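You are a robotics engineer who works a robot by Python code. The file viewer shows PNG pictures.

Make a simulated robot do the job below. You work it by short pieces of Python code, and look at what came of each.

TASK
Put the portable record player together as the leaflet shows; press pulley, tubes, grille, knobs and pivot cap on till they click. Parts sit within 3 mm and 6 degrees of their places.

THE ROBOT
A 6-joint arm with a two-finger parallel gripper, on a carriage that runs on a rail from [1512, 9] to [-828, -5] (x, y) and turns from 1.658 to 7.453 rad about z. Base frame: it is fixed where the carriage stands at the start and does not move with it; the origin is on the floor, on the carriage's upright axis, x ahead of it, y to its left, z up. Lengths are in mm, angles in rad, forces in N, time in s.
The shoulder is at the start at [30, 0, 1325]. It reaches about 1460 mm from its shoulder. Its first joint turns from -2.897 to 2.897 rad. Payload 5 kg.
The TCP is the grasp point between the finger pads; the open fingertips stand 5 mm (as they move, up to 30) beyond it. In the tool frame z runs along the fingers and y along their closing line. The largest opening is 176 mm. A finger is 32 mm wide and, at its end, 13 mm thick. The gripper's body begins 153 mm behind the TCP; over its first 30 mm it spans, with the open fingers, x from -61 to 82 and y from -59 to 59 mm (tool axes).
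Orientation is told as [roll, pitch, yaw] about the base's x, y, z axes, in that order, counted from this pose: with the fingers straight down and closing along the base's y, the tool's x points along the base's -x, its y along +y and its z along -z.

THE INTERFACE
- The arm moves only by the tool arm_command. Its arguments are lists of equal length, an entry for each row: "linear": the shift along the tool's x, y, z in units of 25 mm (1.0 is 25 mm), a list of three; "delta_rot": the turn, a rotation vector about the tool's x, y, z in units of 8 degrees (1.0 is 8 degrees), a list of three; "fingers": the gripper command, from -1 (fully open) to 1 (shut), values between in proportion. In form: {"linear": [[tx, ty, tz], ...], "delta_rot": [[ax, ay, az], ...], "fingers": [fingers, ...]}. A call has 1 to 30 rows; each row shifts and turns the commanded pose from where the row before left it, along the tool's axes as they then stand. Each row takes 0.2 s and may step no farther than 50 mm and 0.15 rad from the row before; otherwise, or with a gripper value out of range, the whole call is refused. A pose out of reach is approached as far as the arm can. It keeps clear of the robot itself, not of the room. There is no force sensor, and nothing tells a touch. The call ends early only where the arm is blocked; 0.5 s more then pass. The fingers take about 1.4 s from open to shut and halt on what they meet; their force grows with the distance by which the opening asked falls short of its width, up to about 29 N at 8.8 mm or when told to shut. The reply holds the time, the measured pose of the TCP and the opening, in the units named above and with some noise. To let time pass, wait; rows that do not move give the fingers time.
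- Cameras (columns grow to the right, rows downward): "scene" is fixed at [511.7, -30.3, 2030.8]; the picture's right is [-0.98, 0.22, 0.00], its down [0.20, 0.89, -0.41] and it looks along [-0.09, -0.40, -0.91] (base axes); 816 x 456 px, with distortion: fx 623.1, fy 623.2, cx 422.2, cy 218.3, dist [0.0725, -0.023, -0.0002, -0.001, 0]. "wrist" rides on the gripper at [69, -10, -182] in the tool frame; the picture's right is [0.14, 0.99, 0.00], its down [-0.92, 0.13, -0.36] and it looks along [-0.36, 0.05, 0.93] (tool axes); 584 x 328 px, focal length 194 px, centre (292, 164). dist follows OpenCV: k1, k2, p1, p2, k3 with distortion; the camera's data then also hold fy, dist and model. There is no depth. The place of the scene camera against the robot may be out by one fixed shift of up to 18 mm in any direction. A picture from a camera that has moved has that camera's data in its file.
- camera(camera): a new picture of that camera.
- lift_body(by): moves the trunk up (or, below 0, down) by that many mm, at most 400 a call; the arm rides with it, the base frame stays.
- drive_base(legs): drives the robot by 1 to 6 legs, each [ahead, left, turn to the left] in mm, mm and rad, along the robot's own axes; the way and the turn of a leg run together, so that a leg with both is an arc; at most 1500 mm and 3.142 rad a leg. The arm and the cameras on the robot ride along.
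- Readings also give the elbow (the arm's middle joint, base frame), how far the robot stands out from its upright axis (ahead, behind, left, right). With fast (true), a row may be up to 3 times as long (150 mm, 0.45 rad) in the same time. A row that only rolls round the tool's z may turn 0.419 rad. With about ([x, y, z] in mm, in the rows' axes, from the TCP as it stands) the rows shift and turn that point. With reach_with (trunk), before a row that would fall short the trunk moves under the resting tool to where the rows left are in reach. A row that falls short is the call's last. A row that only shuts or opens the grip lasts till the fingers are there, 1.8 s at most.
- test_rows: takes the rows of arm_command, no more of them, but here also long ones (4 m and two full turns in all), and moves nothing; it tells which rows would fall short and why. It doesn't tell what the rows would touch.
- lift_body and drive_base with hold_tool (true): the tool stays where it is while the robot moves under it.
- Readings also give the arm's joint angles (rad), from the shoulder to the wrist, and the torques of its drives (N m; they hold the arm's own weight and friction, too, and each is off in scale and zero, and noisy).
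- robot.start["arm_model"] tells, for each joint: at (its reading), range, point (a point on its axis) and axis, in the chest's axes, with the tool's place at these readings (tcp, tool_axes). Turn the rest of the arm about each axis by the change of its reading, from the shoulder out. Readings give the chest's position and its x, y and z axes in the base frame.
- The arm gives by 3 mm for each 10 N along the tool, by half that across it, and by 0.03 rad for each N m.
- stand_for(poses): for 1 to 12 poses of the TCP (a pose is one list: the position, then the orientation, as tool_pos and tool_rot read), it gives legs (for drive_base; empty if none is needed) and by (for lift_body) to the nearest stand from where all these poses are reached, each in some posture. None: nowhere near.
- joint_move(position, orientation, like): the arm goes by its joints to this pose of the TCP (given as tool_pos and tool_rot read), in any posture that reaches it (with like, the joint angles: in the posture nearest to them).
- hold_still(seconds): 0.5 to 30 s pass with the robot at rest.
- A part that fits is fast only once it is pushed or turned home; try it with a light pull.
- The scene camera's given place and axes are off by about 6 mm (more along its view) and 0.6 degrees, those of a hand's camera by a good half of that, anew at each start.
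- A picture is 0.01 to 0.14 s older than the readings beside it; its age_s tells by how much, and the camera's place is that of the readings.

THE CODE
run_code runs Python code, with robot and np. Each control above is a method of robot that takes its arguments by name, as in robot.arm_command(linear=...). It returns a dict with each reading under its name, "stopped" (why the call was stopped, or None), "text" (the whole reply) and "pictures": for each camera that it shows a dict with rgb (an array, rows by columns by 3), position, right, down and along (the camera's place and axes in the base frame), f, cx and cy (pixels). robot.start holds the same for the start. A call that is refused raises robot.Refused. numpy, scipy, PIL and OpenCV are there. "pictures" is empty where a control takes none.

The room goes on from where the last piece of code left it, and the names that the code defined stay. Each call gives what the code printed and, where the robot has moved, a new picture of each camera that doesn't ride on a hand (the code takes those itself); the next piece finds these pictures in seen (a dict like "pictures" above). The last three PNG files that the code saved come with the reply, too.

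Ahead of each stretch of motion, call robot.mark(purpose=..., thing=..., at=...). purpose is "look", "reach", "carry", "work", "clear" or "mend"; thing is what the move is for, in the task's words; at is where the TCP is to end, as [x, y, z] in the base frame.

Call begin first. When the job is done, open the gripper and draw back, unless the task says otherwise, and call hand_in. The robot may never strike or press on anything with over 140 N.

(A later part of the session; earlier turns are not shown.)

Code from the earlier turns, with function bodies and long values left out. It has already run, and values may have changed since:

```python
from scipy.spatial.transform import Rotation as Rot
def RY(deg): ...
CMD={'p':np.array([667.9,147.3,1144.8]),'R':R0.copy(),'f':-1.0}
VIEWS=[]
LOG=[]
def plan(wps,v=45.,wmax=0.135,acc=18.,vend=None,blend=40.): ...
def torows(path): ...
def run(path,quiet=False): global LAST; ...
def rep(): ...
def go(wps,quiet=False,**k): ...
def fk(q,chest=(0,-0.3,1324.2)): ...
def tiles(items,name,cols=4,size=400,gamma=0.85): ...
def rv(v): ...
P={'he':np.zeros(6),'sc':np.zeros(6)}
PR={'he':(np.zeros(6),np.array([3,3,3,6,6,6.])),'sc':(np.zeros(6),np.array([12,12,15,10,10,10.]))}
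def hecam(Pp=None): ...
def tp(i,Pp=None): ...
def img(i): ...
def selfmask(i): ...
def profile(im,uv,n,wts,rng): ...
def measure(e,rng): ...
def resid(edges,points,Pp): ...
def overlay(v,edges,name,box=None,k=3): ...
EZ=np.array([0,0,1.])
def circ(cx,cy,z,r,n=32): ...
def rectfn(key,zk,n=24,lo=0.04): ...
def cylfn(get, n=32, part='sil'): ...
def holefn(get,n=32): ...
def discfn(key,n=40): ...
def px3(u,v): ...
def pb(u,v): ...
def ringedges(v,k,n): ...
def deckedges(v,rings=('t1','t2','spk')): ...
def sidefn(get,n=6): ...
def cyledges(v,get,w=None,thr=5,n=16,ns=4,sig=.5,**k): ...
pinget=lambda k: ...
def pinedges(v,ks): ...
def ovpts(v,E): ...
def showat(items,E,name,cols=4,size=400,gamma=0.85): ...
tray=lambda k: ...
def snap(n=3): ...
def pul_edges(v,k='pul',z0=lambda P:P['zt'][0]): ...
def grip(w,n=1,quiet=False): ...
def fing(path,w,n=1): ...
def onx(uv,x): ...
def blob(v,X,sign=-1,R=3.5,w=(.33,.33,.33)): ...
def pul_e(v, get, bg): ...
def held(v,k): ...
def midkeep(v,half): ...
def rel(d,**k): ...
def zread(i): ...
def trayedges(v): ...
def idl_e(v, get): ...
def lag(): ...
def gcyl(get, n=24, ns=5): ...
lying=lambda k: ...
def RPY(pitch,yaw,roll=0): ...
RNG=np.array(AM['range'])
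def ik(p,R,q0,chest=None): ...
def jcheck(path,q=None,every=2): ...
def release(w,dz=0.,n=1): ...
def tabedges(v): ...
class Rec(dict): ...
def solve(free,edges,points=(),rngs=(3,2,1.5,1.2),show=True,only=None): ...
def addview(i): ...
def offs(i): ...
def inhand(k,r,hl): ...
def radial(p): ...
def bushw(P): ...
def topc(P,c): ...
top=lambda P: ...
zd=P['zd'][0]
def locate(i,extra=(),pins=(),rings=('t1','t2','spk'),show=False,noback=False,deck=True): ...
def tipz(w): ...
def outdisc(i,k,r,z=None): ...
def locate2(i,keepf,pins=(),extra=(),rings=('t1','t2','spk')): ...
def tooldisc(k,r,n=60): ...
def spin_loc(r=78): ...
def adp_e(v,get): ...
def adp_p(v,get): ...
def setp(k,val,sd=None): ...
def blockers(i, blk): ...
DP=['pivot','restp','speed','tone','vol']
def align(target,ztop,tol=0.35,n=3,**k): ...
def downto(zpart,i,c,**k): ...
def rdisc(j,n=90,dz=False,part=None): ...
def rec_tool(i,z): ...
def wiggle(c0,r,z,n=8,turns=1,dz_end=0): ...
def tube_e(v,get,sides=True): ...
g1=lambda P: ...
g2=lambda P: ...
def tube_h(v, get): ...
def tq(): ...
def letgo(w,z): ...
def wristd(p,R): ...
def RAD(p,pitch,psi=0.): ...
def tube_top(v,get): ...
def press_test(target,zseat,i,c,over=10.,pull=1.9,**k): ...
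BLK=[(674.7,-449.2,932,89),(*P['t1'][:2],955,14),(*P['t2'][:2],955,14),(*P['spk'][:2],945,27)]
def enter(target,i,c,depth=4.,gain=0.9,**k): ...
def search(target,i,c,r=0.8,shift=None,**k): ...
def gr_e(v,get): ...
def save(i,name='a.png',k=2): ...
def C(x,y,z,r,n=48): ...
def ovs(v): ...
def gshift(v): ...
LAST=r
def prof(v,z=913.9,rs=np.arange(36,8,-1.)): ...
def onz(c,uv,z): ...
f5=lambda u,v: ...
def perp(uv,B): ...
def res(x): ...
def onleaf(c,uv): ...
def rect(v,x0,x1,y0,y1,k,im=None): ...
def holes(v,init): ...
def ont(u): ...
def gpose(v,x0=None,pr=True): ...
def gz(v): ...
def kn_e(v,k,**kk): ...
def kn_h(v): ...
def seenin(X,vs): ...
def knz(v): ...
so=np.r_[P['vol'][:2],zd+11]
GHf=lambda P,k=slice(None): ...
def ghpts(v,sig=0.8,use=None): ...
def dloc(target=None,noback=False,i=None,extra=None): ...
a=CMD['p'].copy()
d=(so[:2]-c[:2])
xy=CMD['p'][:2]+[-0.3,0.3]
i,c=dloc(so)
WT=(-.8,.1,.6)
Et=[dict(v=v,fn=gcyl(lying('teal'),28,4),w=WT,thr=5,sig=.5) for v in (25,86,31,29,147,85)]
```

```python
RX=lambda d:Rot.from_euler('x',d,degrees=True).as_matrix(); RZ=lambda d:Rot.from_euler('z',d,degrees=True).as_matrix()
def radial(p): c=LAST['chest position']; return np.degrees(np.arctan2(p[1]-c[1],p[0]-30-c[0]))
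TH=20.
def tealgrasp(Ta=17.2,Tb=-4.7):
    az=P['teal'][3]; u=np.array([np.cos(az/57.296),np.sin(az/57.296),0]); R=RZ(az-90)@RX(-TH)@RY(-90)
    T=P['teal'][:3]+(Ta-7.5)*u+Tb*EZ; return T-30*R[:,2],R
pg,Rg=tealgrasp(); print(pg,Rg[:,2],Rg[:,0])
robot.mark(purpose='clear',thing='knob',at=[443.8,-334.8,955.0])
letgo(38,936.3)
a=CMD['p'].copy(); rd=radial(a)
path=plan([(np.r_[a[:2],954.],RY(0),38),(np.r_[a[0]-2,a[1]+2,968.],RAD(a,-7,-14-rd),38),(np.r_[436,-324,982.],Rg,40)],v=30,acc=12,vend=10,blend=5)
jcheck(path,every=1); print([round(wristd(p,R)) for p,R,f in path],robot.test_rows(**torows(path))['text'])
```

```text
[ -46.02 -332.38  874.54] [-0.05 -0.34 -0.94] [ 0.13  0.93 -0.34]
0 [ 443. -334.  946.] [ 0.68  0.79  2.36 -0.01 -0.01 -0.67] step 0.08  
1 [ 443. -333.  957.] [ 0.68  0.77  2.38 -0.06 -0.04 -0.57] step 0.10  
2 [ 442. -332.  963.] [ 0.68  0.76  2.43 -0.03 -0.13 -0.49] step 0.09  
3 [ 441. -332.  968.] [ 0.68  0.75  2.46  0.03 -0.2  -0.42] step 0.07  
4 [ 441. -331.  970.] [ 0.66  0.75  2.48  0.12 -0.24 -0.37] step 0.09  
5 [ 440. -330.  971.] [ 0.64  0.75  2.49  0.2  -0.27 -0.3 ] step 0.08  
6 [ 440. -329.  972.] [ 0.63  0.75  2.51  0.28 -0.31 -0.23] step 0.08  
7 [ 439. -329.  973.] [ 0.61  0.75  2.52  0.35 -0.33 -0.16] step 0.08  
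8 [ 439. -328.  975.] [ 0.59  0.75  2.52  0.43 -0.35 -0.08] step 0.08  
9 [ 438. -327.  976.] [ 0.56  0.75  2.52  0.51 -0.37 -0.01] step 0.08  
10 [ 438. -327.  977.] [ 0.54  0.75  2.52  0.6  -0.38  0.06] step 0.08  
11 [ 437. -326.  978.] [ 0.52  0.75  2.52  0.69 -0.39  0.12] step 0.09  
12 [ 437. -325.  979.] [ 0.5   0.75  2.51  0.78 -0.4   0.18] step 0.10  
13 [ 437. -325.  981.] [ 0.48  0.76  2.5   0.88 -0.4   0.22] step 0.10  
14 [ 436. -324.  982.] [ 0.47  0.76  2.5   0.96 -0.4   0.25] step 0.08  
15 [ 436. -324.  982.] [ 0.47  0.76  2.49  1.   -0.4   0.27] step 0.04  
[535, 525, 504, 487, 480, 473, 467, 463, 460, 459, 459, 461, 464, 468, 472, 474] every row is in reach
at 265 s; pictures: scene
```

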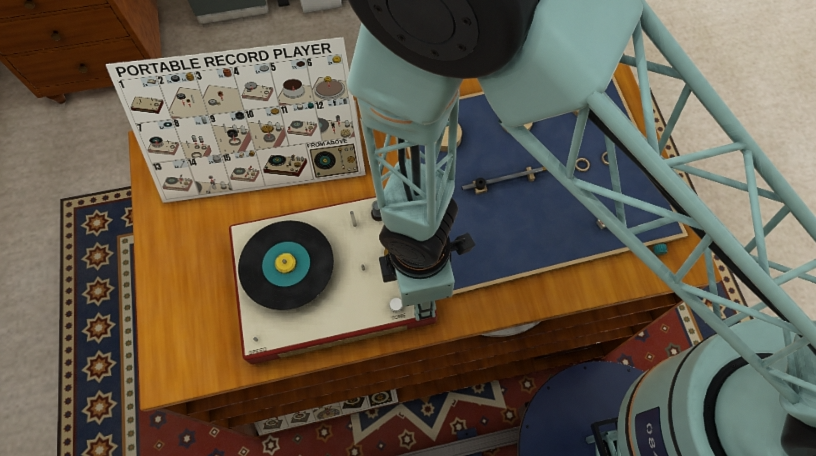

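```python
robot.mark(purpose='reach',thing='knob',at=[float(x) for x in pg])
Rm=RAD(a,-11,-42-rd)
path=plan([(np.r_[a[:2],954.],RY(0),38),(np.r_[a[0]-3,a[1]+3,966.],RAD(a,-6,-14-rd),38),(np.r_[430,-324,985.],Rm,40)],v=30,acc=12,vend=10,blend=5)
print(robot.test_rows(**torows(path))['text']); run(path)
def drive(dx):
    global LAST
    r0=LAST; r=robot.drive_base(legs=[[dx,0,0]]); LAST=r; print(r['text'])
    c0,c1=np.array(r0['chest position']),np.array(r['chest position']); dh=r['robot x, y, heading'][2]-r0['robot x, y, heading'][2]; Q=rv([0,0,dh])
    CMD['p']=c1+Q@(CMD['p']-c0); CMD['p'][2]+=c0[2]-c1[2]; CMD['R']=Q@CMD['R']; LOG.append((dict(CMD),{k:v for k,v in r.items() if k!='pictures'})); rep()
drive(-450.)
```

```text
every row is in reach
t 267.4 pos [429.7, -327.7, 985.0] err [-0.3 -3.7  0. ] rerr mrad [ 1.  6. -2.] w 38.7 tq [3.53, -48.99, 7.26, -5.68, 0.53, -0.26, 0.69]
t: 270.4
tool_pos: [-12.6, -325.5, 983.1]
tool_rot: [0.01, -0.191, -0.726]
width: 38.7
joint angles: [0.686, 0.721, 0.0, 2.534, -0.007, -0.304, 0.052]
joint torques: [1.67, -49.49, 5.9, -4.63, 0.38, -0.6, 0.74]
elbow: [-54.3, -294.7, 1783.6]
trunk travel left (down, up): [-292.0, 58.0]
robot x, y, heading: [-446.5, -0.8, 0.007]
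stands out: [2187.0, 613.0, 308.0, 386.0]
chest position: [-445.2, -2.7, 1325.5]
chest axes: [[1.0, 0.0066, 0.0001], [-0.0066, 1.0, -0.0001], [-0.0001, 0.0001, 1.0]]
t 270.4 pos [-12.6, -325.5, 983.1] err [ 0.8  0.6 -1.9] rerr mrad [0. 1. 4.] w 38.7 tq [1.67, -49.49, 5.9, -4.63, 0.38, -0.6, 0.74]
at 270 s; pictures: scene
```

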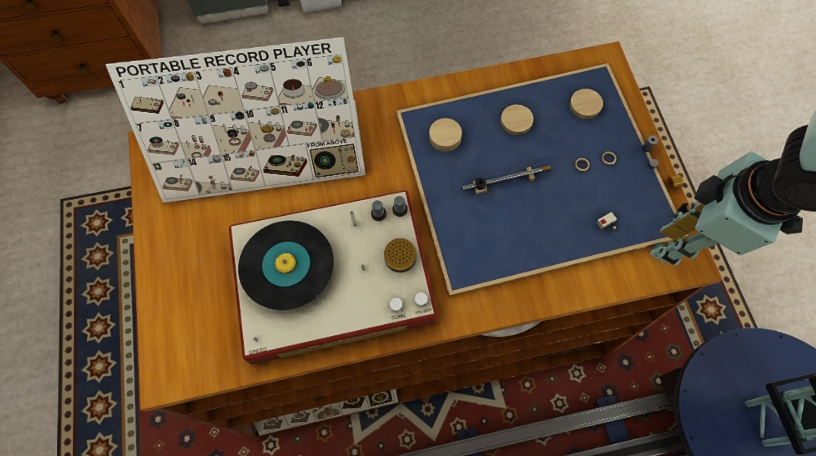

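```python
c1=np.array(LAST['chest position']); Q=rv([0,0,0.0026]); CMD['p']=c1+Q@(CMD['p']-c1); CMD['R']=Q@CMD['R']; rep()
_fk0=fk
HEAD={'h':0.0066}
def fk(q,chest=(0,-0.3,1324.2),h=None):
    h=HEAD['h'] if h is None else h; p,R=_fk0(q,(0,0,0)); Q=rv([0,0,h]); return np.array(chest)+Q@p,Q@R
for v in range(len(VIEWS)):
    assert 'T' in VIEWS[v] or v<2,v
print(fk(LAST['joint angles'],LAST['chest position'])[0])
i=snap(); PR['v%d'%i]=(np.zeros(6),np.array([3,3,1.,2,2,4]))
E=locate(i,extra=trayedges(i)+tabedges(i),rings=(),deck=True); print(P['v%d'%i])
overlay(i,E+[dict(v=i,fn=gcyl(lying('teal'),28,4))],'a.png',k=3)
```

```text
t 270.4 pos [-12.6, -325.5, 983.1] err [-0.  -0.5 -1.9] rerr mrad [0. 1. 1.] w 38.7 tq [1.67, -49.49, 5.9, -4.63, 0.38, -0.6, 0.74]
[ -12.41 -326.92  984.34]
view 159 cam in tool [  67.31  -10.94 -183.23]
tool [ -13.28 -325.12  984.52] -cmd [-0.72 -0.16 -0.48] tilt mrad [0.3 0.8 1.5] n 108
[-0.81  1.28  0.73 -0.83  0.55  0.2 ]
at 270 s; pictures: a.png
```

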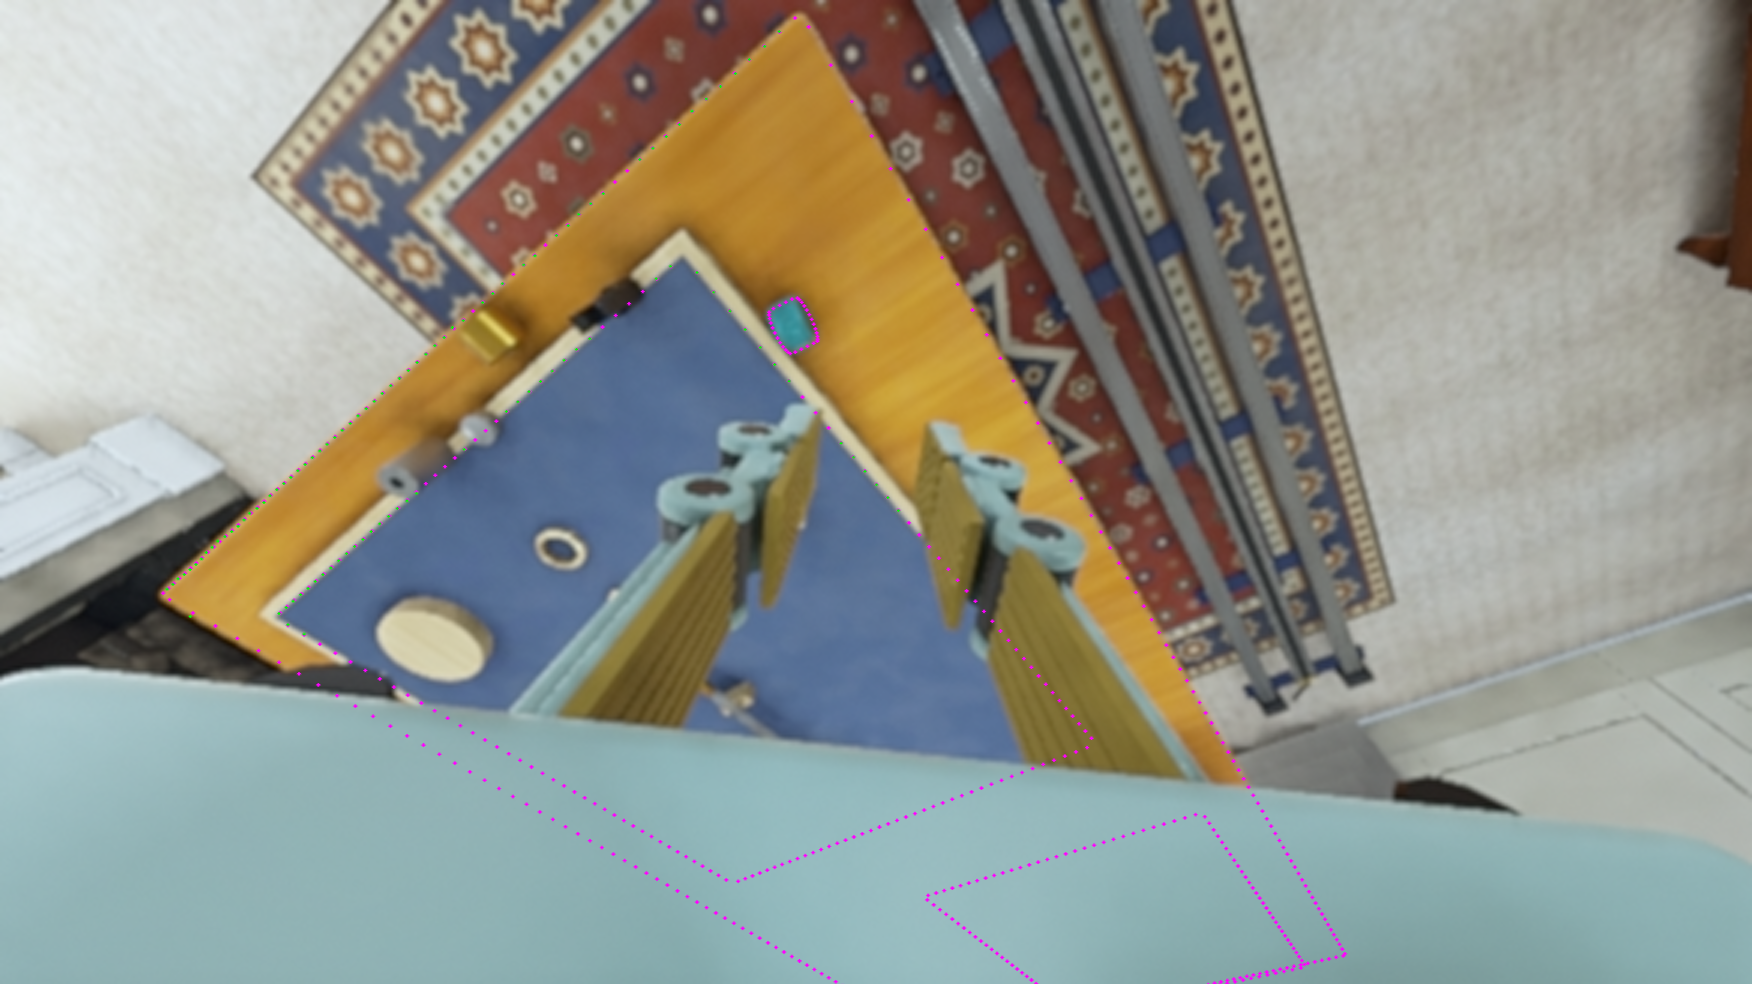

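```python
ph=pg-Rg[:,2]*24
path=plan([(ph-Rg[:,2]*25,Rg,40),(ph,Rg,40)],v=30,acc=10,vend=4,blend=15)
print([round(wristd(p,R)) for p,R,f in path],robot.test_rows(**torows(path))['text']); run(path)
i=snap(); PR['v%d'%i]=(np.zeros(6),np.array([2,2,.8,2,2,3]))
E=locate(i,extra=trayedges(i)+tabedges(i),rings=(),deck=False); print(P['v%d'%i])
old=P['teal'].copy(); setp('teal',old,[3,3,0.4,4,0.2,0.2]); Et2=[dict(v=v,fn=gcyl(lying('teal'),32,5),w=WT,thr=5,sig=.5,nomask=True) for v in (i,)]
solve(['teal'],Et2,rngs=(2.5,1.5,1.2))
overlay(i,E+Et2,'a.png',k=3); showat([(i,P['teal'][:3],22)],Et2,'b.png',cols=1,size=500)
```

```text
[450, 446, 440, 435, 433, 433, 434, 438, 443, 449, 453, 454] would fall short: row 5 (row 5: joint 3 at its end (1 is at the shoulder); short by 10.0 mm and 0.122 rad; another posture of the arm reaches the last pose; with reach_with the robot looks for a place from which the rows are in reach)
t 271.7 pos [-21.9, -324.0, 965.9] err [23.   0.3 68.8] rerr mrad [122.  37. 711.] w 38.7 tq [2.92, -50.88, 6.55, -3.61, 0.72, -0.37, 0.59]
view 160 cam in tool [  67.27   -9.55 -182.53]
tool [ -21.44 -323.44  966.32] -cmd [23.43  0.81 69.23] tilt mrad [121.4  37.6 708.6] n 58
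[-0.32  0.98  0.2  -0.27  0.49 -1.92]
n 39 med|r| 0.37
  teal [ -49.97 -351.97  851.02   83.93   12.2     7.31] +- [0.21 0.25 0.4  1.79 0.14 0.14]
at 272 s; pictures: scene, a.png, b.png
```

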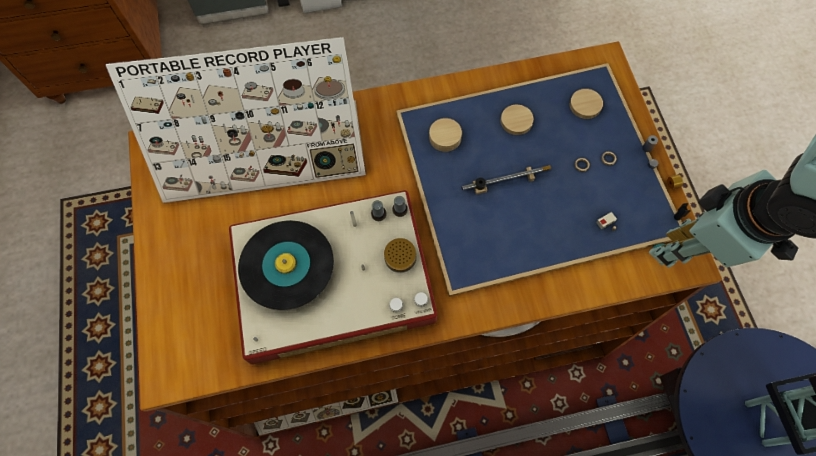

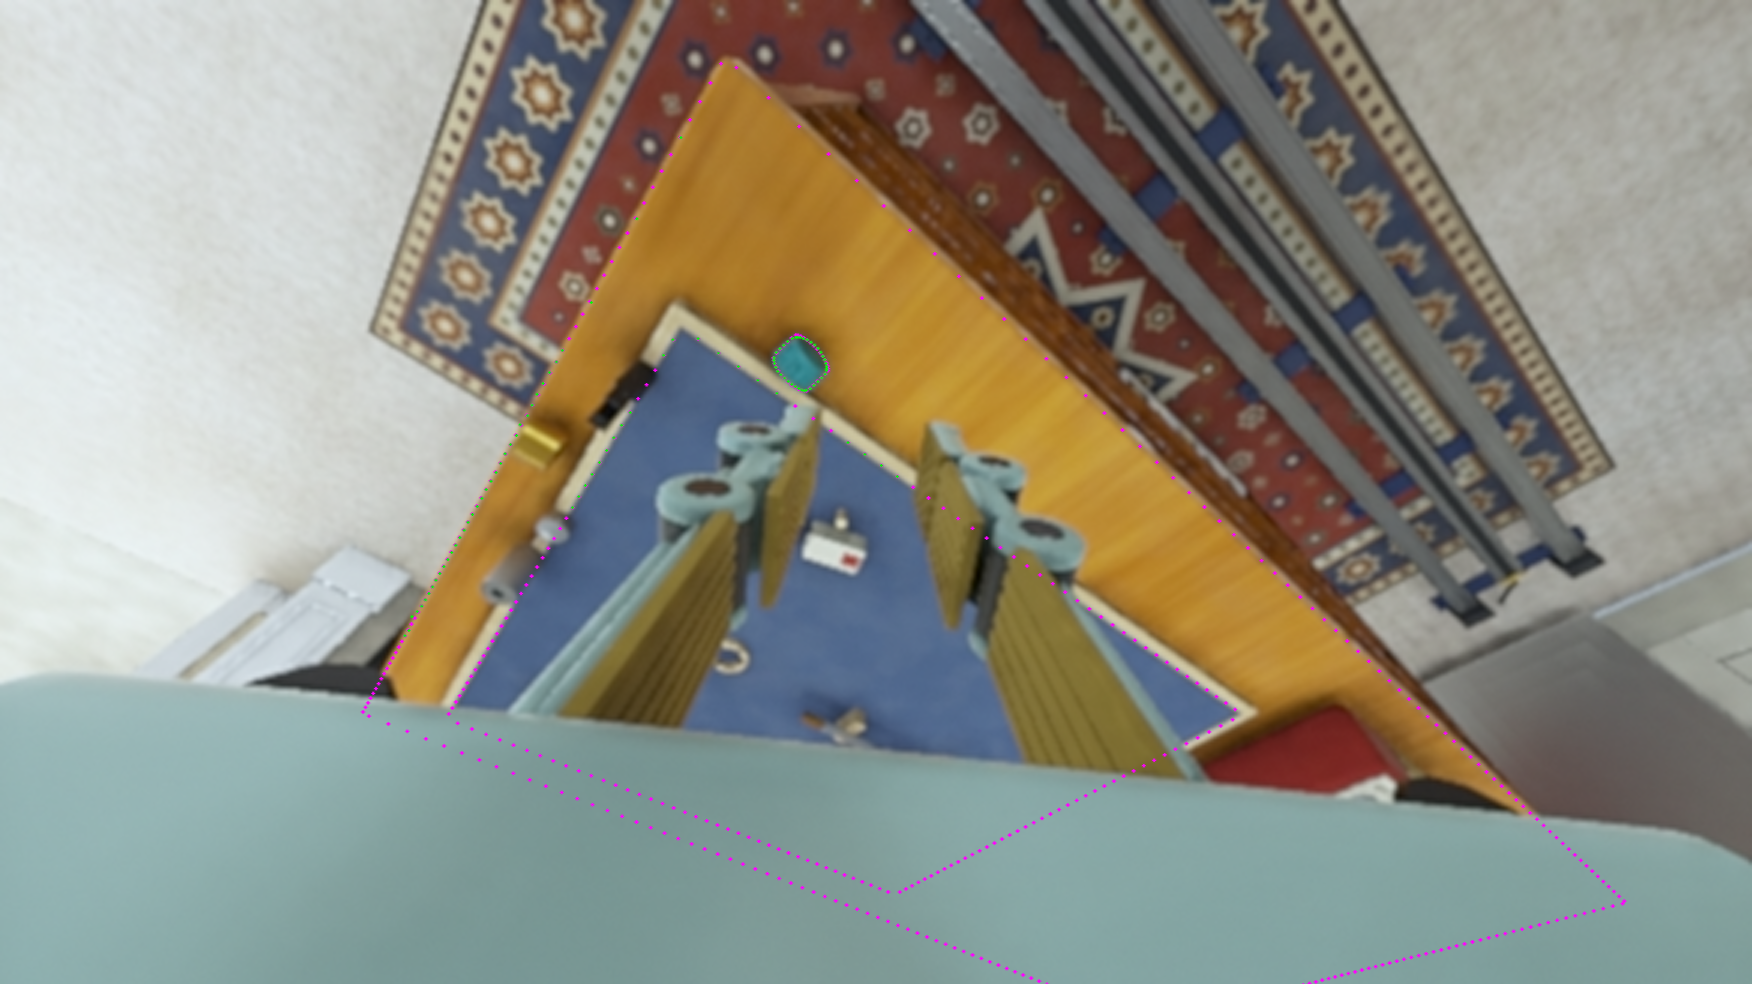

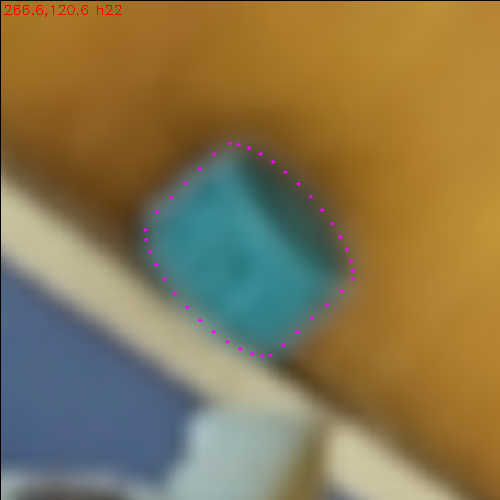

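```python
def rebase(i):
    p,R=tp(i); CMD['p']=p.copy(); CMD['R']=R.copy()
rebase(i); VIEWS[i]['cmd']=dict(CMD)
def keepout(path,dmin=449.):
    S=np.array(LAST['chest position'])+[30,0,0]; d0=wristd(CMD['p'],CMD['R']); out=[]
    for n,(p,R,f) in enumerate(path):
        w=p-R[:,2]*333-S; d=np.linalg.norm(w); dm=min(dmin,d0+4*(n+1)); out.append((p+w/d*max(0,dm-d),R,f))
    return out
def srun(path,quiet=False):
    for k in range(0,len(path),30):
        t=robot.test_rows(**torows(path[k:k+30]))['text']
        if t!='every row is in reach': print('NOT RUN:',t); raise RuntimeError(t)
        r=run(path[k:k+30],quiet=quiet or k+30<len(path))
    return r
pg,Rg=tealgrasp(); ph=pg-Rg[:,2]*24
path=keepout(plan([(ph-Rg[:,2]*16,Rg,40),(ph,Rg,40)],v=30,acc=10,vend=4,blend=10))
print([(np.round(p),round(wristd(p,R))) for p,R,f in path]); srun(path)
i=snap(); PR['v%d'%i]=(np.zeros(6),np.array([2,2,.8,2,2,3]))
E=locate(i,extra=trayedges(i)+tabedges(i),rings=(),deck=False); print(P['v%d'%i])
old=P['teal'].copy(); setp('teal',[*old[:2],851.0,83,12.3,7.45],[3,3,0.4,3,0.2,0.2]); Et2=[dict(v=v,fn=gcyl(lying('teal'),32,5),w=WT,thr=5,sig=.5,nomask=True) for v in (i,)]
solve(['teal'],Et2,rngs=(2.5,1.5,1.2))
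overlay(i,E+Et2,'a.png',k=3); showat([(i,P['teal'][:3],22)],Et2,'b.png',cols=1,size=500)
```

```text
[(array([ -18., -326.,  963.]), 445), (array([ -16., -329.,  957.]), 449), (array([ -17., -330.,  947.]), 449), (array([ -21., -329.,  937.]), 449), (array([ -27., -327.,  927.]), 449), (array([ -34., -324.,  918.]), 449), (array([ -42., -322.,  910.]), 449), (array([ -45., -323.,  900.]), 449), (array([ -47., -324.,  897.]), 449)]
t 274.0 pos [-45.0, -326.3, 896.8] err [ 1.7 -2.2 -0.2] rerr mrad [-3. -1.  4.] w 38.7 tq [3.39, -55.31, 6.34, 1.37, 0.84, -0.54, 0.58]
view 161 cam in tool [  68.59  -10.24 -181.91]
tool [ -45.83 -324.97  896.52] -cmd [ 0.88 -0.86 -0.45] tilt mrad [-2.7  0.4  2.7] n 56
[-0.6   1.22 -0.15 -0.06  0.43 -0.14]
n 38 med|r| 0.45
  teal [ -49.67 -351.68  850.89   82.38   12.05    7.09] +- [0.17 0.37 0.4  1.95 0.13 0.16]
at 274 s; pictures: scene, a.png, b.png
```

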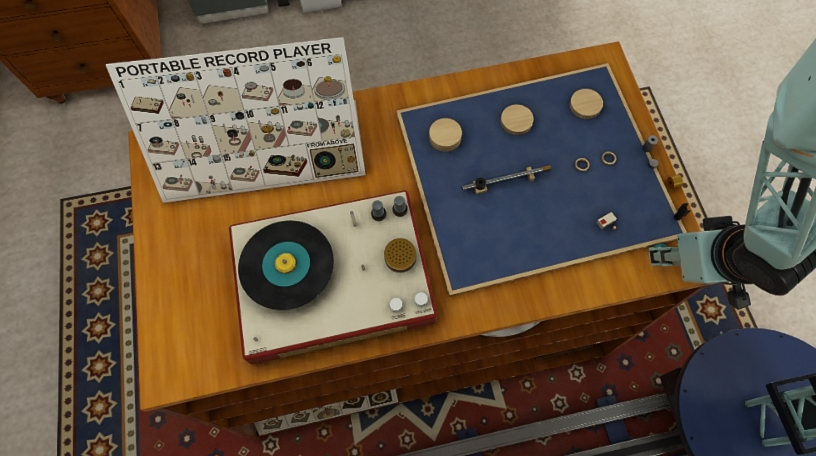

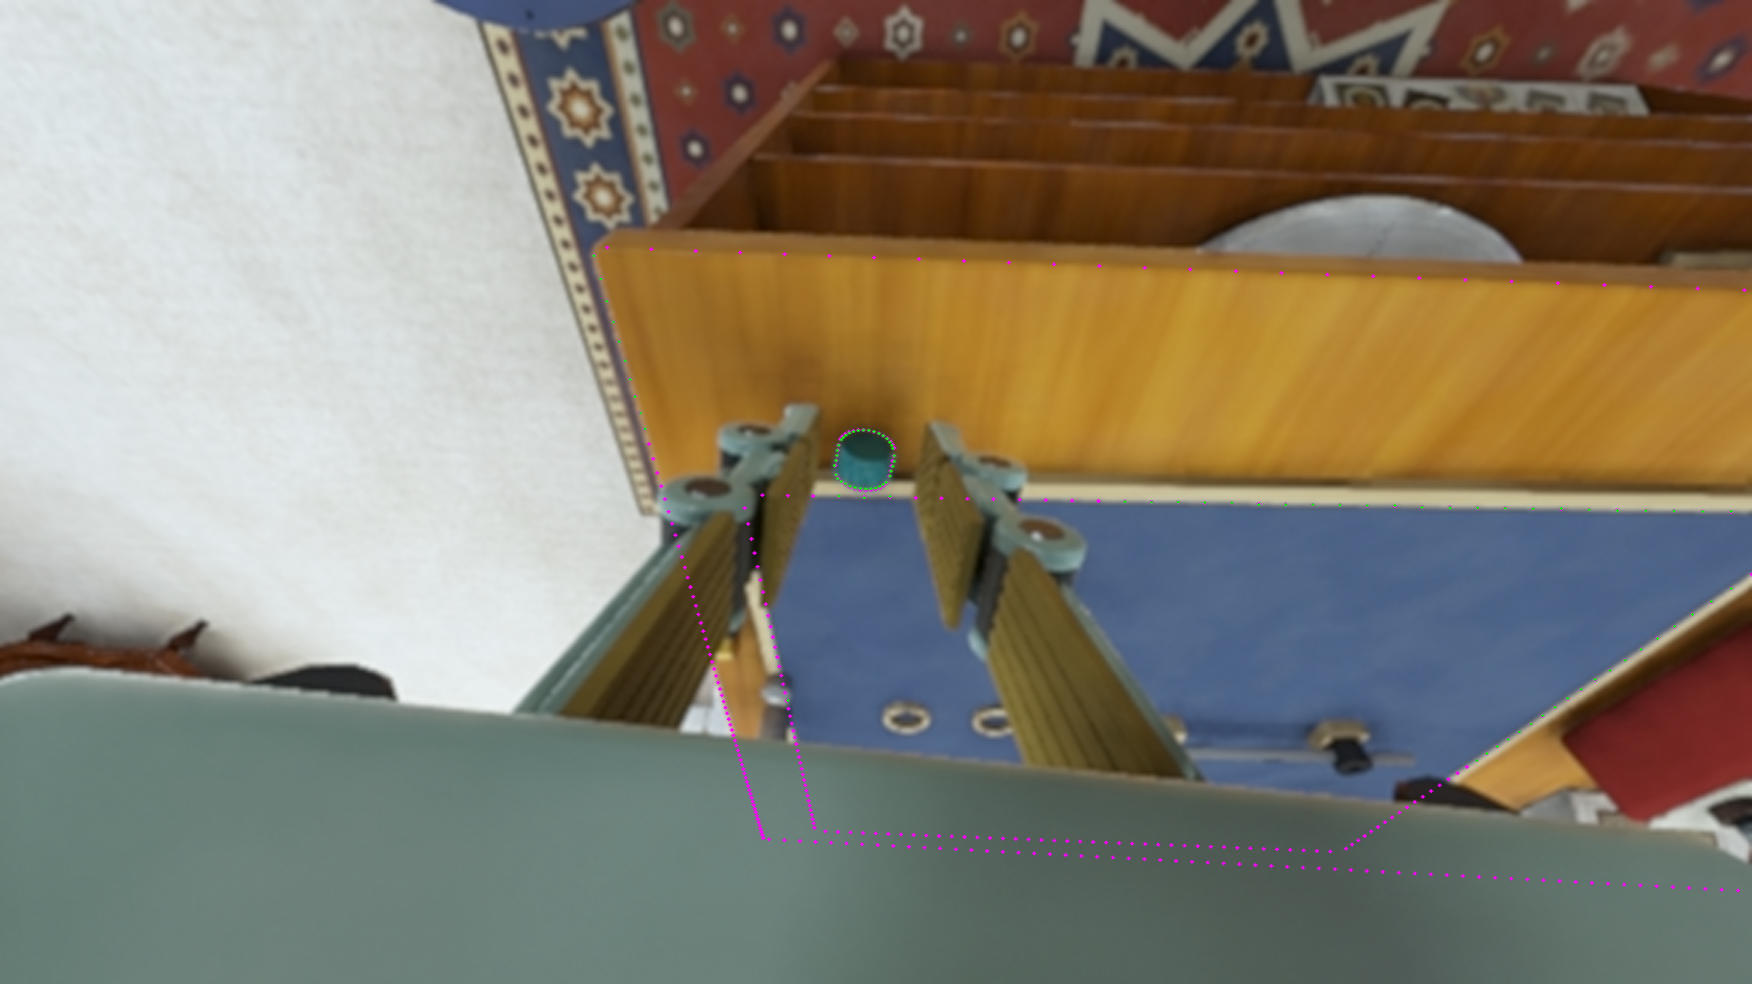

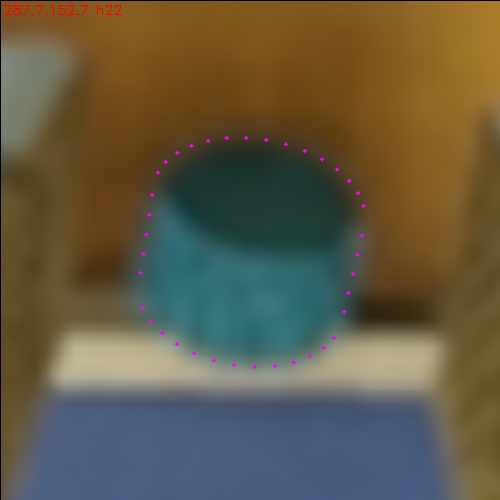

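```python
pg,Rg=tealgrasp(17.4,-4.5); tgt=pg-offs(i)*0.8
path=plan([(tgt,Rg,40)],v=7,acc=5,vend=2.5); path=fing(path,8,1); srun(path)
i=snap(); PR['v%d'%i]=(P['v161'].copy(),np.array([1,1,.6,1.5,1.5,2])); P['v%d'%i]=P['v161'].copy()
E=locate(i,extra=trayedges(i)+tabedges(i),rings=(),deck=False); print(P['v%d'%i])
p,R=tp(i); print(R.T@(P['teal'][:3]-p))
old=P['teal'].copy(); setp('tl',[*old[:2],850.9,old[3],12.1,7.2],[2,2,0.3,2,0.2,0.2]); Et2=[dict(v=v,fn=gcyl(lying('tl'),48,5),w=WT,thr=5,sig=.5,nomask=True,keep=midkeep(i,10)) for v in (i,)]
solve(['tl'],Et2,rngs=(2.5,1.5,1.2)); print(R.T@(P['tl'][:3]-p))
showat([(i,P['teal'][:3],22)],Et2,'b.png',cols=1,size=600)
```

```text
t 275.9 pos [-46.0, -333.4, 875.0] err [ 1.7 -2.4  0.1] rerr mrad [-0.  4. -3.] w 23.9 tq [2.98, -57.17, 6.15, 0.99, 0.86, -0.75, 0.67]
view 162 cam in tool [  68.19   -9.27 -182.94]
tool [ -45.01 -332.22  874.88] -cmd [ 2.69 -1.22 -0.06] tilt mrad [-0.8  3.6 -0.8] n 47
[ 0.71  1.1  -0.38 -0.39  0.2  -0.01]
[-10.46  -1.94  29.37]
n 31 med|r| 0.23
  tl [ -48.35 -351.82  850.84   83.26   11.86    6.95] +- [0.28 0.3  0.3  1.84 0.16 0.16]
[-10.41  -0.61  29.4 ]
at 276 s; pictures: scene, b.png
```

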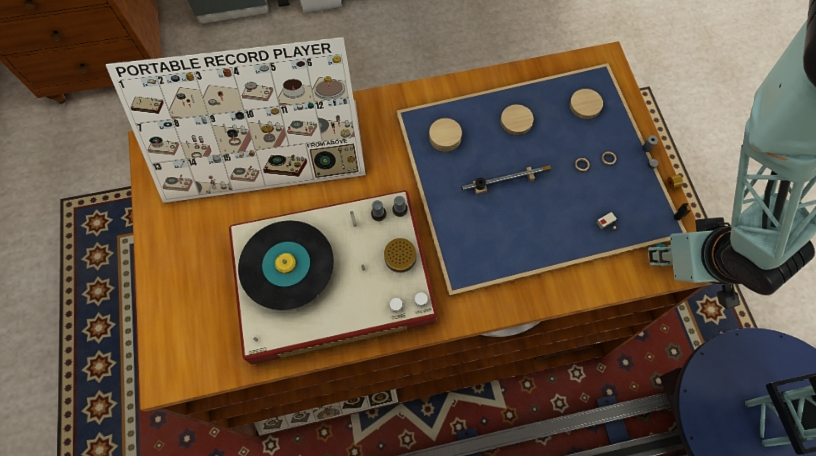

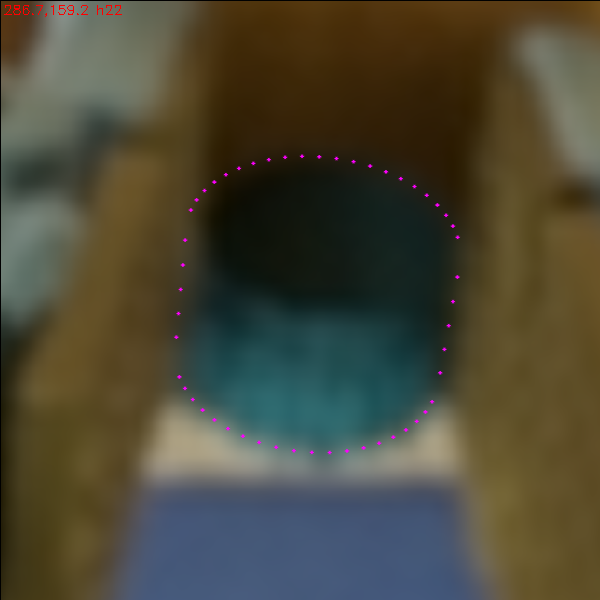

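```python
p,R=tp(i); az=P['tl'][3]*0.5+82.4*0.5; u=np.array([np.cos(az/57.296),np.sin(az/57.296),0]); ut=R.T@u; ut[1]=0; ut/=np.linalg.norm(ut); print(ut,np.degrees(np.arctan2(-ut[2],ut[0])))
Ct=np.array([-10.42,-0.25,29.4]); setp('h',Ct-7.4*ut); print(P['h'])
Rs=lambda s:RZ(-7.6*(1-s))@RX(-(20+50*s))@RY(-90+180*s)
print(Rs(1)@ut,Rs(1)[:,2])
so=np.r_[P['speed'][:2],zd+11]; a=CMD['p'].copy()
path1=plan([(a-Rg[:,2]*22+[3,0,0],Rs(0.0)),(np.r_[10,-335,950.],Rs(0.18)),(np.r_[50,-335,980.],Rs(0.34)),(np.r_[85,-335,992.],Rs(0.5))],v=30,wmax=0.142,acc=10,vend=12,blend=12)
q=jcheck(path1); print([round(wristd(p,R)) for p,R,f in path1]); print(robot.test_rows(**torows(path1))['text'])
pe=so+[0,0,3]-Rs(1)@P['h']; print(pe)
sv=dict(CMD); D=np.array([525.,3,0]); CMD['p'],CMD['R']=path1[-1][0],path1[-1][1]
path2=plan([(np.r_[670,-325,985.]-D,Rs(0.7)),(np.r_[725,-312,968.]-D,Rs(0.87)),(pe+[0,0,14]-D,Rs(1)),(pe-D,Rs(1))],v=30,wmax=0.142,acc=10,vend=3,blend=10)
jcheck(path2,q); CMD.update(sv)
```

```text
[ 0.94  0.   -0.34] 20.069339651481837
[-17.37  -0.25  31.94]
[-0.  0.  1.] [ 0.   -0.94 -0.34]
0 [ -46. -328.  882.] [ 0.51  0.98  2.53  0.62 -0.58  0.64] step 0.01  
2 [ -31. -326.  908.] [ 0.47  0.93  2.52  0.75 -0.56  0.42] step 0.19  
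4 [  -7. -331.  933.] [ 0.41  0.89  2.49  0.92 -0.57  0.03] step 0.19  
6 [  17. -335.  955.] [ 0.36  0.86  2.46  1.06 -0.6  -0.33] step 0.18  
8 [  37. -335.  970.] [ 0.3   0.86  2.43  1.18 -0.65 -0.67] step 0.16  
10 [  57. -335.  982.] [ 0.26  0.86  2.41  1.26 -0.7  -0.98] step 0.16  
12 [  75. -335.  988.] [ 0.21  0.88  2.38  1.33 -0.77 -1.27] step 0.14  
14 [  85. -335.  992.] [ 0.19  0.89  2.36  1.34 -0.8  -1.42] step 0.05  
[458, 456, 462, 469, 476, 481, 488, 495, 501, 506, 514, 522, 528, 532, 534]
every row is in reach
[ 748.76 -304.69  941.47]
0 [  88. -335.  992.] [ 0.19  0.89  2.36  1.36 -0.81 -1.46] step 0.04  
2 [ 106. -333.  990.] [ 0.15  0.92  2.31  1.42 -0.86 -1.68] step 0.13  
4 [ 130. -330.  987.] [ 0.12  0.96  2.26  1.46 -0.92 -1.95] step 0.13  
6 [ 155. -326.  982.] [ 0.09  1.    2.21  1.49 -0.99 -2.21] step 0.14  
8 [ 180. -320.  974.] [ 0.05  1.05  2.14  1.53 -1.06 -2.49] step 0.13  
10 [ 203. -314.  966.] [ 0.02  1.1   2.09  1.55 -1.12 -2.75] step 0.13  
12 [ 218. -309.  959.] [ 0.    1.15  2.04  1.57 -1.19 -3.  ] step 0.12 LIMIT 
13 [ 223. -308.  954.] [-0.01  1.16  2.02  1.57 -1.22 -3.09] step 0.09 LIMIT 
14 [ 224. -308.  944.] [-0.01  1.18  2.01  1.56 -1.22 -3.09] step 0.02 LIMIT 
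15 [ 224. -308.  941.] [-0.01  1.19  2.01  1.56 -1.22 -3.09] step 0.00 LIMIT
at 276 s; pictures: scene
```

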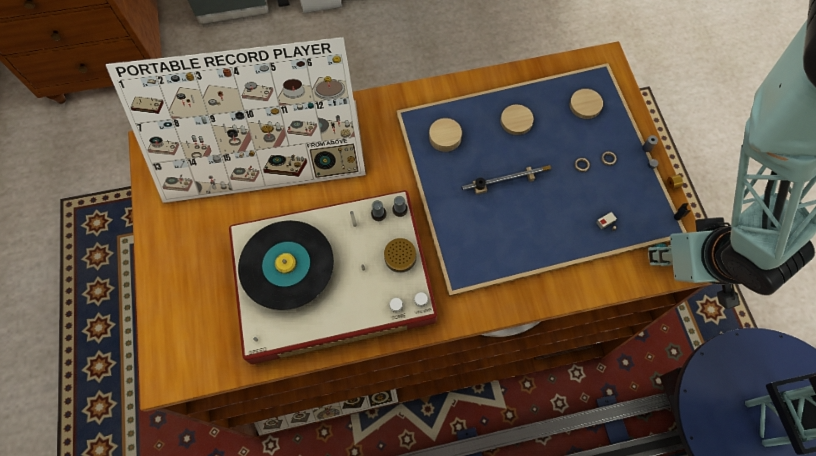

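```python
for dx,azp in ((545,-70),(545,-62),(580,-70),(580,-78)):
    Rs=lambda s:RZ(-7.6*(1-s)+(azp+90)*s**3)@RX(-(20+50*s))@RY(-90+180*s)
    pe=so+[0,0,3]-Rs(1)@P['h']; D=np.array([dx,3,0.]); q_=q.copy()
    for s in np.linspace(0.5,1,12): q_,e=ik(path1[-1][0]+(pe-D-path1[-1][0])*(s-.5)*2,Rs(s),q_)
    print(dx,azp,q_,e,wristd(pe-D,Rs(1)))
```

```text
545 -70 [ 0.03  1.21  0.    2.28  1.1  -1.37 -2.81] 5.703969902242534e-06 571.9815189105972
545 -62 [ 0.08  1.23  0.    2.36  0.93 -1.48 -2.76] 8.866417839499264e-06 535.3193644103477
580 -70 [ 0.03  1.23  0.    2.35  1.09 -1.41 -2.73] 5.203578234613815e-06 541.3932248087393
580 -78 [ 0.01  1.21  0.    2.26  1.26 -1.31 -2.81] 5.502878999209315e-06 580.8434155638872
at 276 s; pictures: none, as the robot has not moved
```

```python
azp=-74.; Rs=lambda s:RZ(-7.6*(1-s)+(azp+90)*s**3)@RX(-(20+50*s))@RY(-90+180*s)
robot.mark(purpose='carry',thing='knob',at=[742.0,-305.0,928.0])
path1=plan([(a-Rg[:,2]*22+[3,0,0],Rs(0.0)),(np.r_[10,-335,950.],Rs(0.18)),(np.r_[45,-335,980.],Rs(0.34)),(np.r_[70,-335,992.],Rs(0.5))],v=30,wmax=0.142,acc=10,vend=12,blend=12)
srun(path1)
def drive(dx):
    global LAST
    r0=LAST; r=robot.drive_base(legs=[[dx,0,0]]); LAST=r; print(r['stopped'],r['chest position'],r['chest axes'][0],r['robot x, y, heading'])
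    c0,c1=np.array(r0['chest position']),np.array(r['chest position']); h1=r['chest axes'][0][1]; Q=rv([0,0,h1-r0['chest axes'][0][1]]); HEAD['h']=h1
    CMD['p']=c1+Q@(CMD['p']-c0); CMD['p'][2]+=c0[2]-c1[2]; CMD['R']=Q@CMD['R']; LOG.append((dict(CMD),{k:v for k,v in r.items() if k!='pictures'})); rep()
drive(560.)
DP[:]=['pivot','restp','speed']; BLK.append((443.8,-334.8,916,13))
i=snap(); PR['v%d'%i]=(np.zeros(6),np.array([3,3,1.,2,2,4])); i,c=dloc(so,i=i); print(P['v%d'%i]); overlay(i,VIEWS[i]['E'],'a.png',k=3)
```

```text
t 279.4 pos [70.1, -336.4, 993.5] err [ 0.1 -1.4  1.5] rerr mrad [ 4. -4.  2.] w 23.9 tq [1.95, -54.55, 5.73, -2.89, 0.61, -1.83, 0.5]
None [115.7, 0.6, 1325.9] [1.0, 0.0014, 0.0001] [114.9, 2.9, -0.003]
t 282.8 pos [631.1, -336.5, 992.7] err [ 1.6 -2.1  0.7] rerr mrad [ 1. -3.  6.] w 23.9 tq [5.02, -56.32, 6.44, -3.92, 0.75, -1.7, 0.5]
view 163 cam in tool [  68.65   -9.28 -184.23]
  tool [ 631.18 -335.23  991.8 ] lag [ 1.71 -0.85 -0.2 ] tilt [ 2.8 -3.3  2. ] n 58 [21] part [ 647.83 -358.51  969.38] ('off', array([-101.18,  -29.75]))
[ 0.34  0.31 -1.26  0.8  -0.98 -2.65]
at 283 s; pictures: scene, a.png
```

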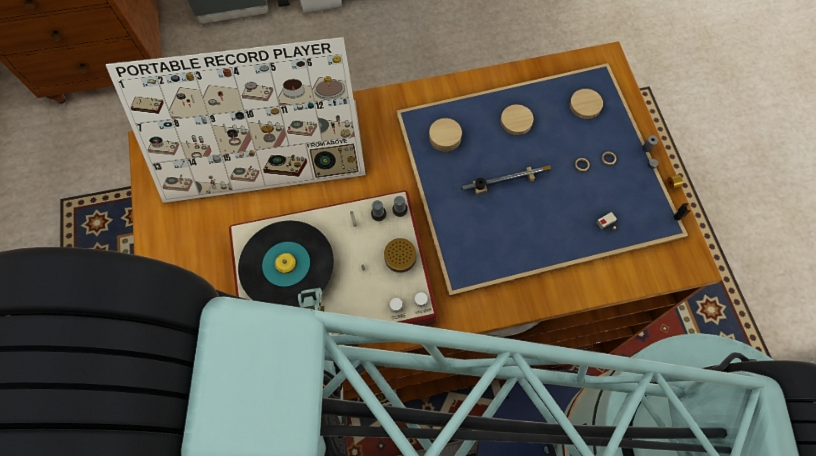

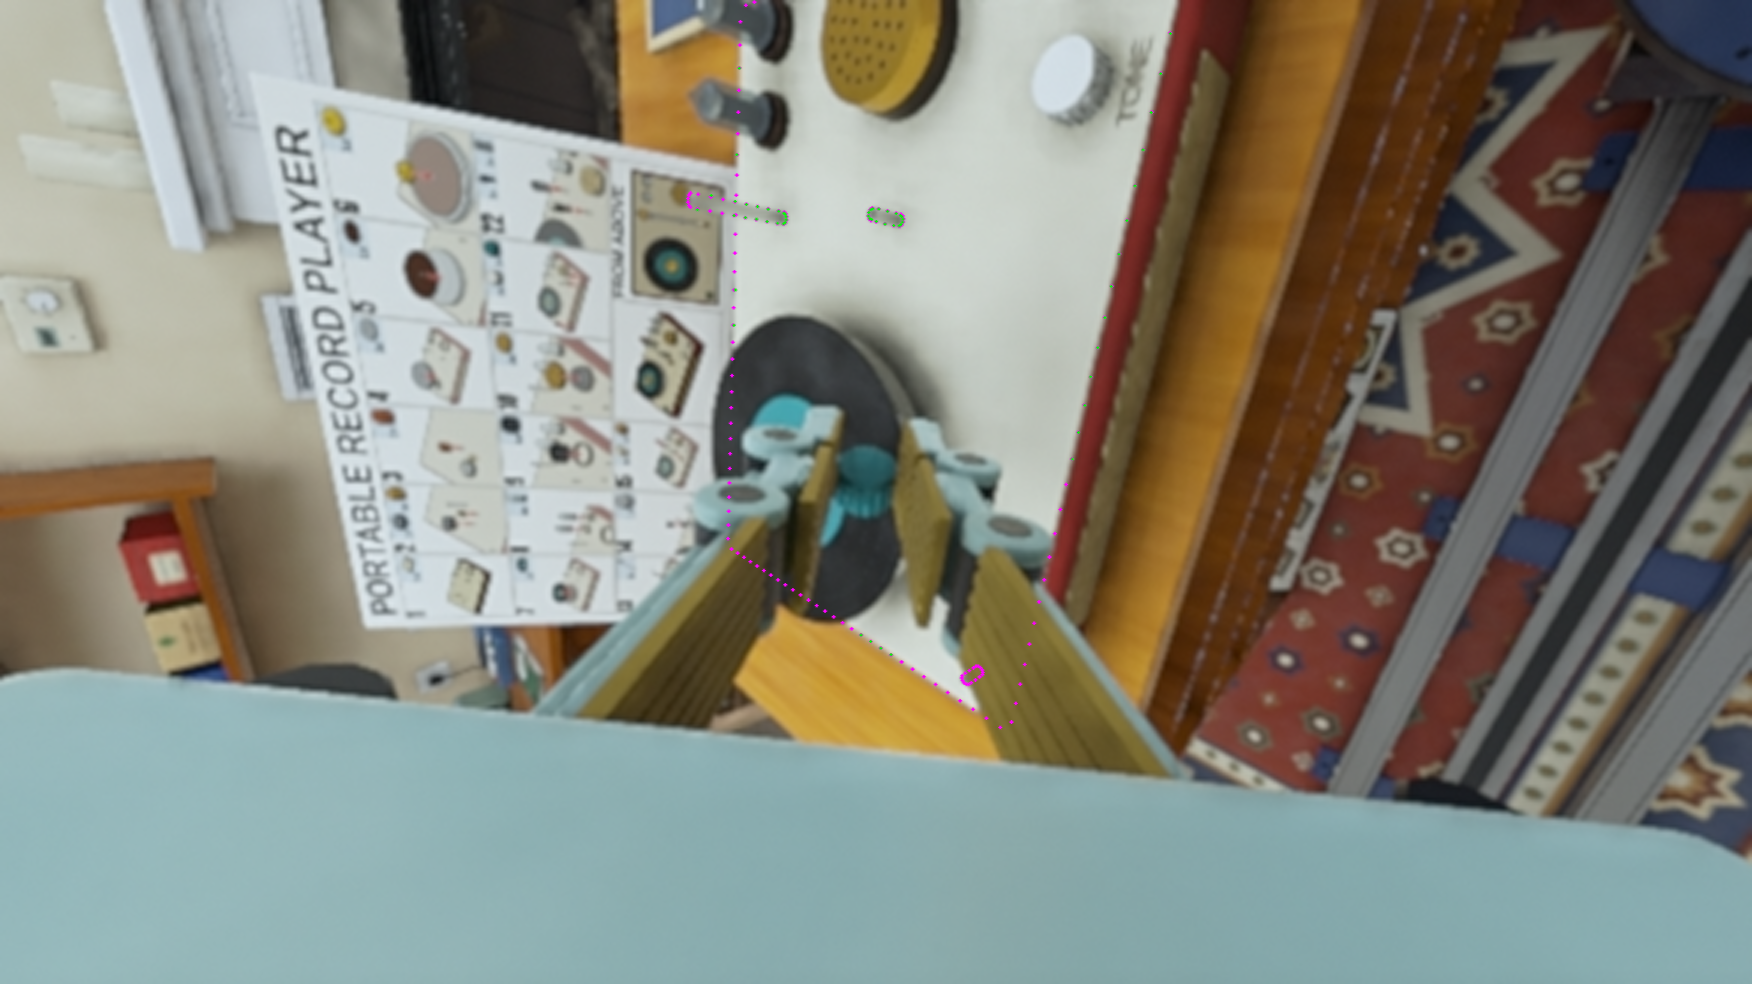

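```python
pe=so+[0,0,7]-Rs(1)@P['h']-[1.3,-1.0,0]
path2=plan([(np.r_[678,-325,986.],Rs(0.7)),(np.r_[722,-313,970.],Rs(0.88)),(pe+[0,0,12],Rs(1)),(pe,Rs(1))],v=30,wmax=0.142,acc=10,vend=3,blend=10)
jcheck(path2,every=4); srun(path2)
i=snap(); PR['v%d'%i]=(np.zeros(6),np.array([2,2,1.,2,2,3])); i,c=dloc(so,i=i); print(P['v%d'%i]); overlay(i,VIEWS[i]['E'],'a.png',k=3)
p,R=tp(i); setp('tk',[*(p+R@Ct)],[1,1,1]); gk=lambda P:(P['tk'],R@ut,12.2,7.3)
Ek=[dict(v=i,fn=gcyl(gk,48,5),w=WT,thr=5,sig=.5,nomask=True,keep=midkeep(i,10))]
showat([(i,so,24)],Ek+VIEWS[i]['E'],'b.png',cols=1,size=700)
```

```text
0 [ 632. -334.  992.] [ 0.2   0.9   2.41  1.26 -0.83 -1.39] step 0.03  
4 [ 664. -328.  988.] [ 0.13  0.96  2.36  1.3  -0.95 -1.8 ] step 0.11  
8 [ 699. -319.  978.] [ 0.07  1.04  2.32  1.29 -1.09 -2.24] step 0.11  
12 [ 730. -309.  964.] [ 0.02  1.14  2.29  1.23 -1.25 -2.64] step 0.10  
16 [ 741. -305.  945.] [ 0.01  1.2   2.28  1.19 -1.33 -2.81] step 0.00  
t 286.6 pos [740.7, -306.9, 947.2] err [-0.1 -2.2  1.7] rerr mrad [-2. -8.  2.] w 23.9 tq [2.92, -64.42, 6.17, 1.7, 1.24, -2.16, 0.66]
view 164 cam in tool [  67.96  -11.45 -182.17]
  tool [ 742.14 -304.65  945.64] lag [1.3  0.04 0.17] tilt [ 0.4 -6.6  3.7] n 72 [21] part [ 749.28 -327.68  918.43] ('off', array([0.27, 1.08]))
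[ 0.6   1.93 -1.13  2.16  1.23  1.21]
at 287 s; pictures: scene, a.png, b.png
```

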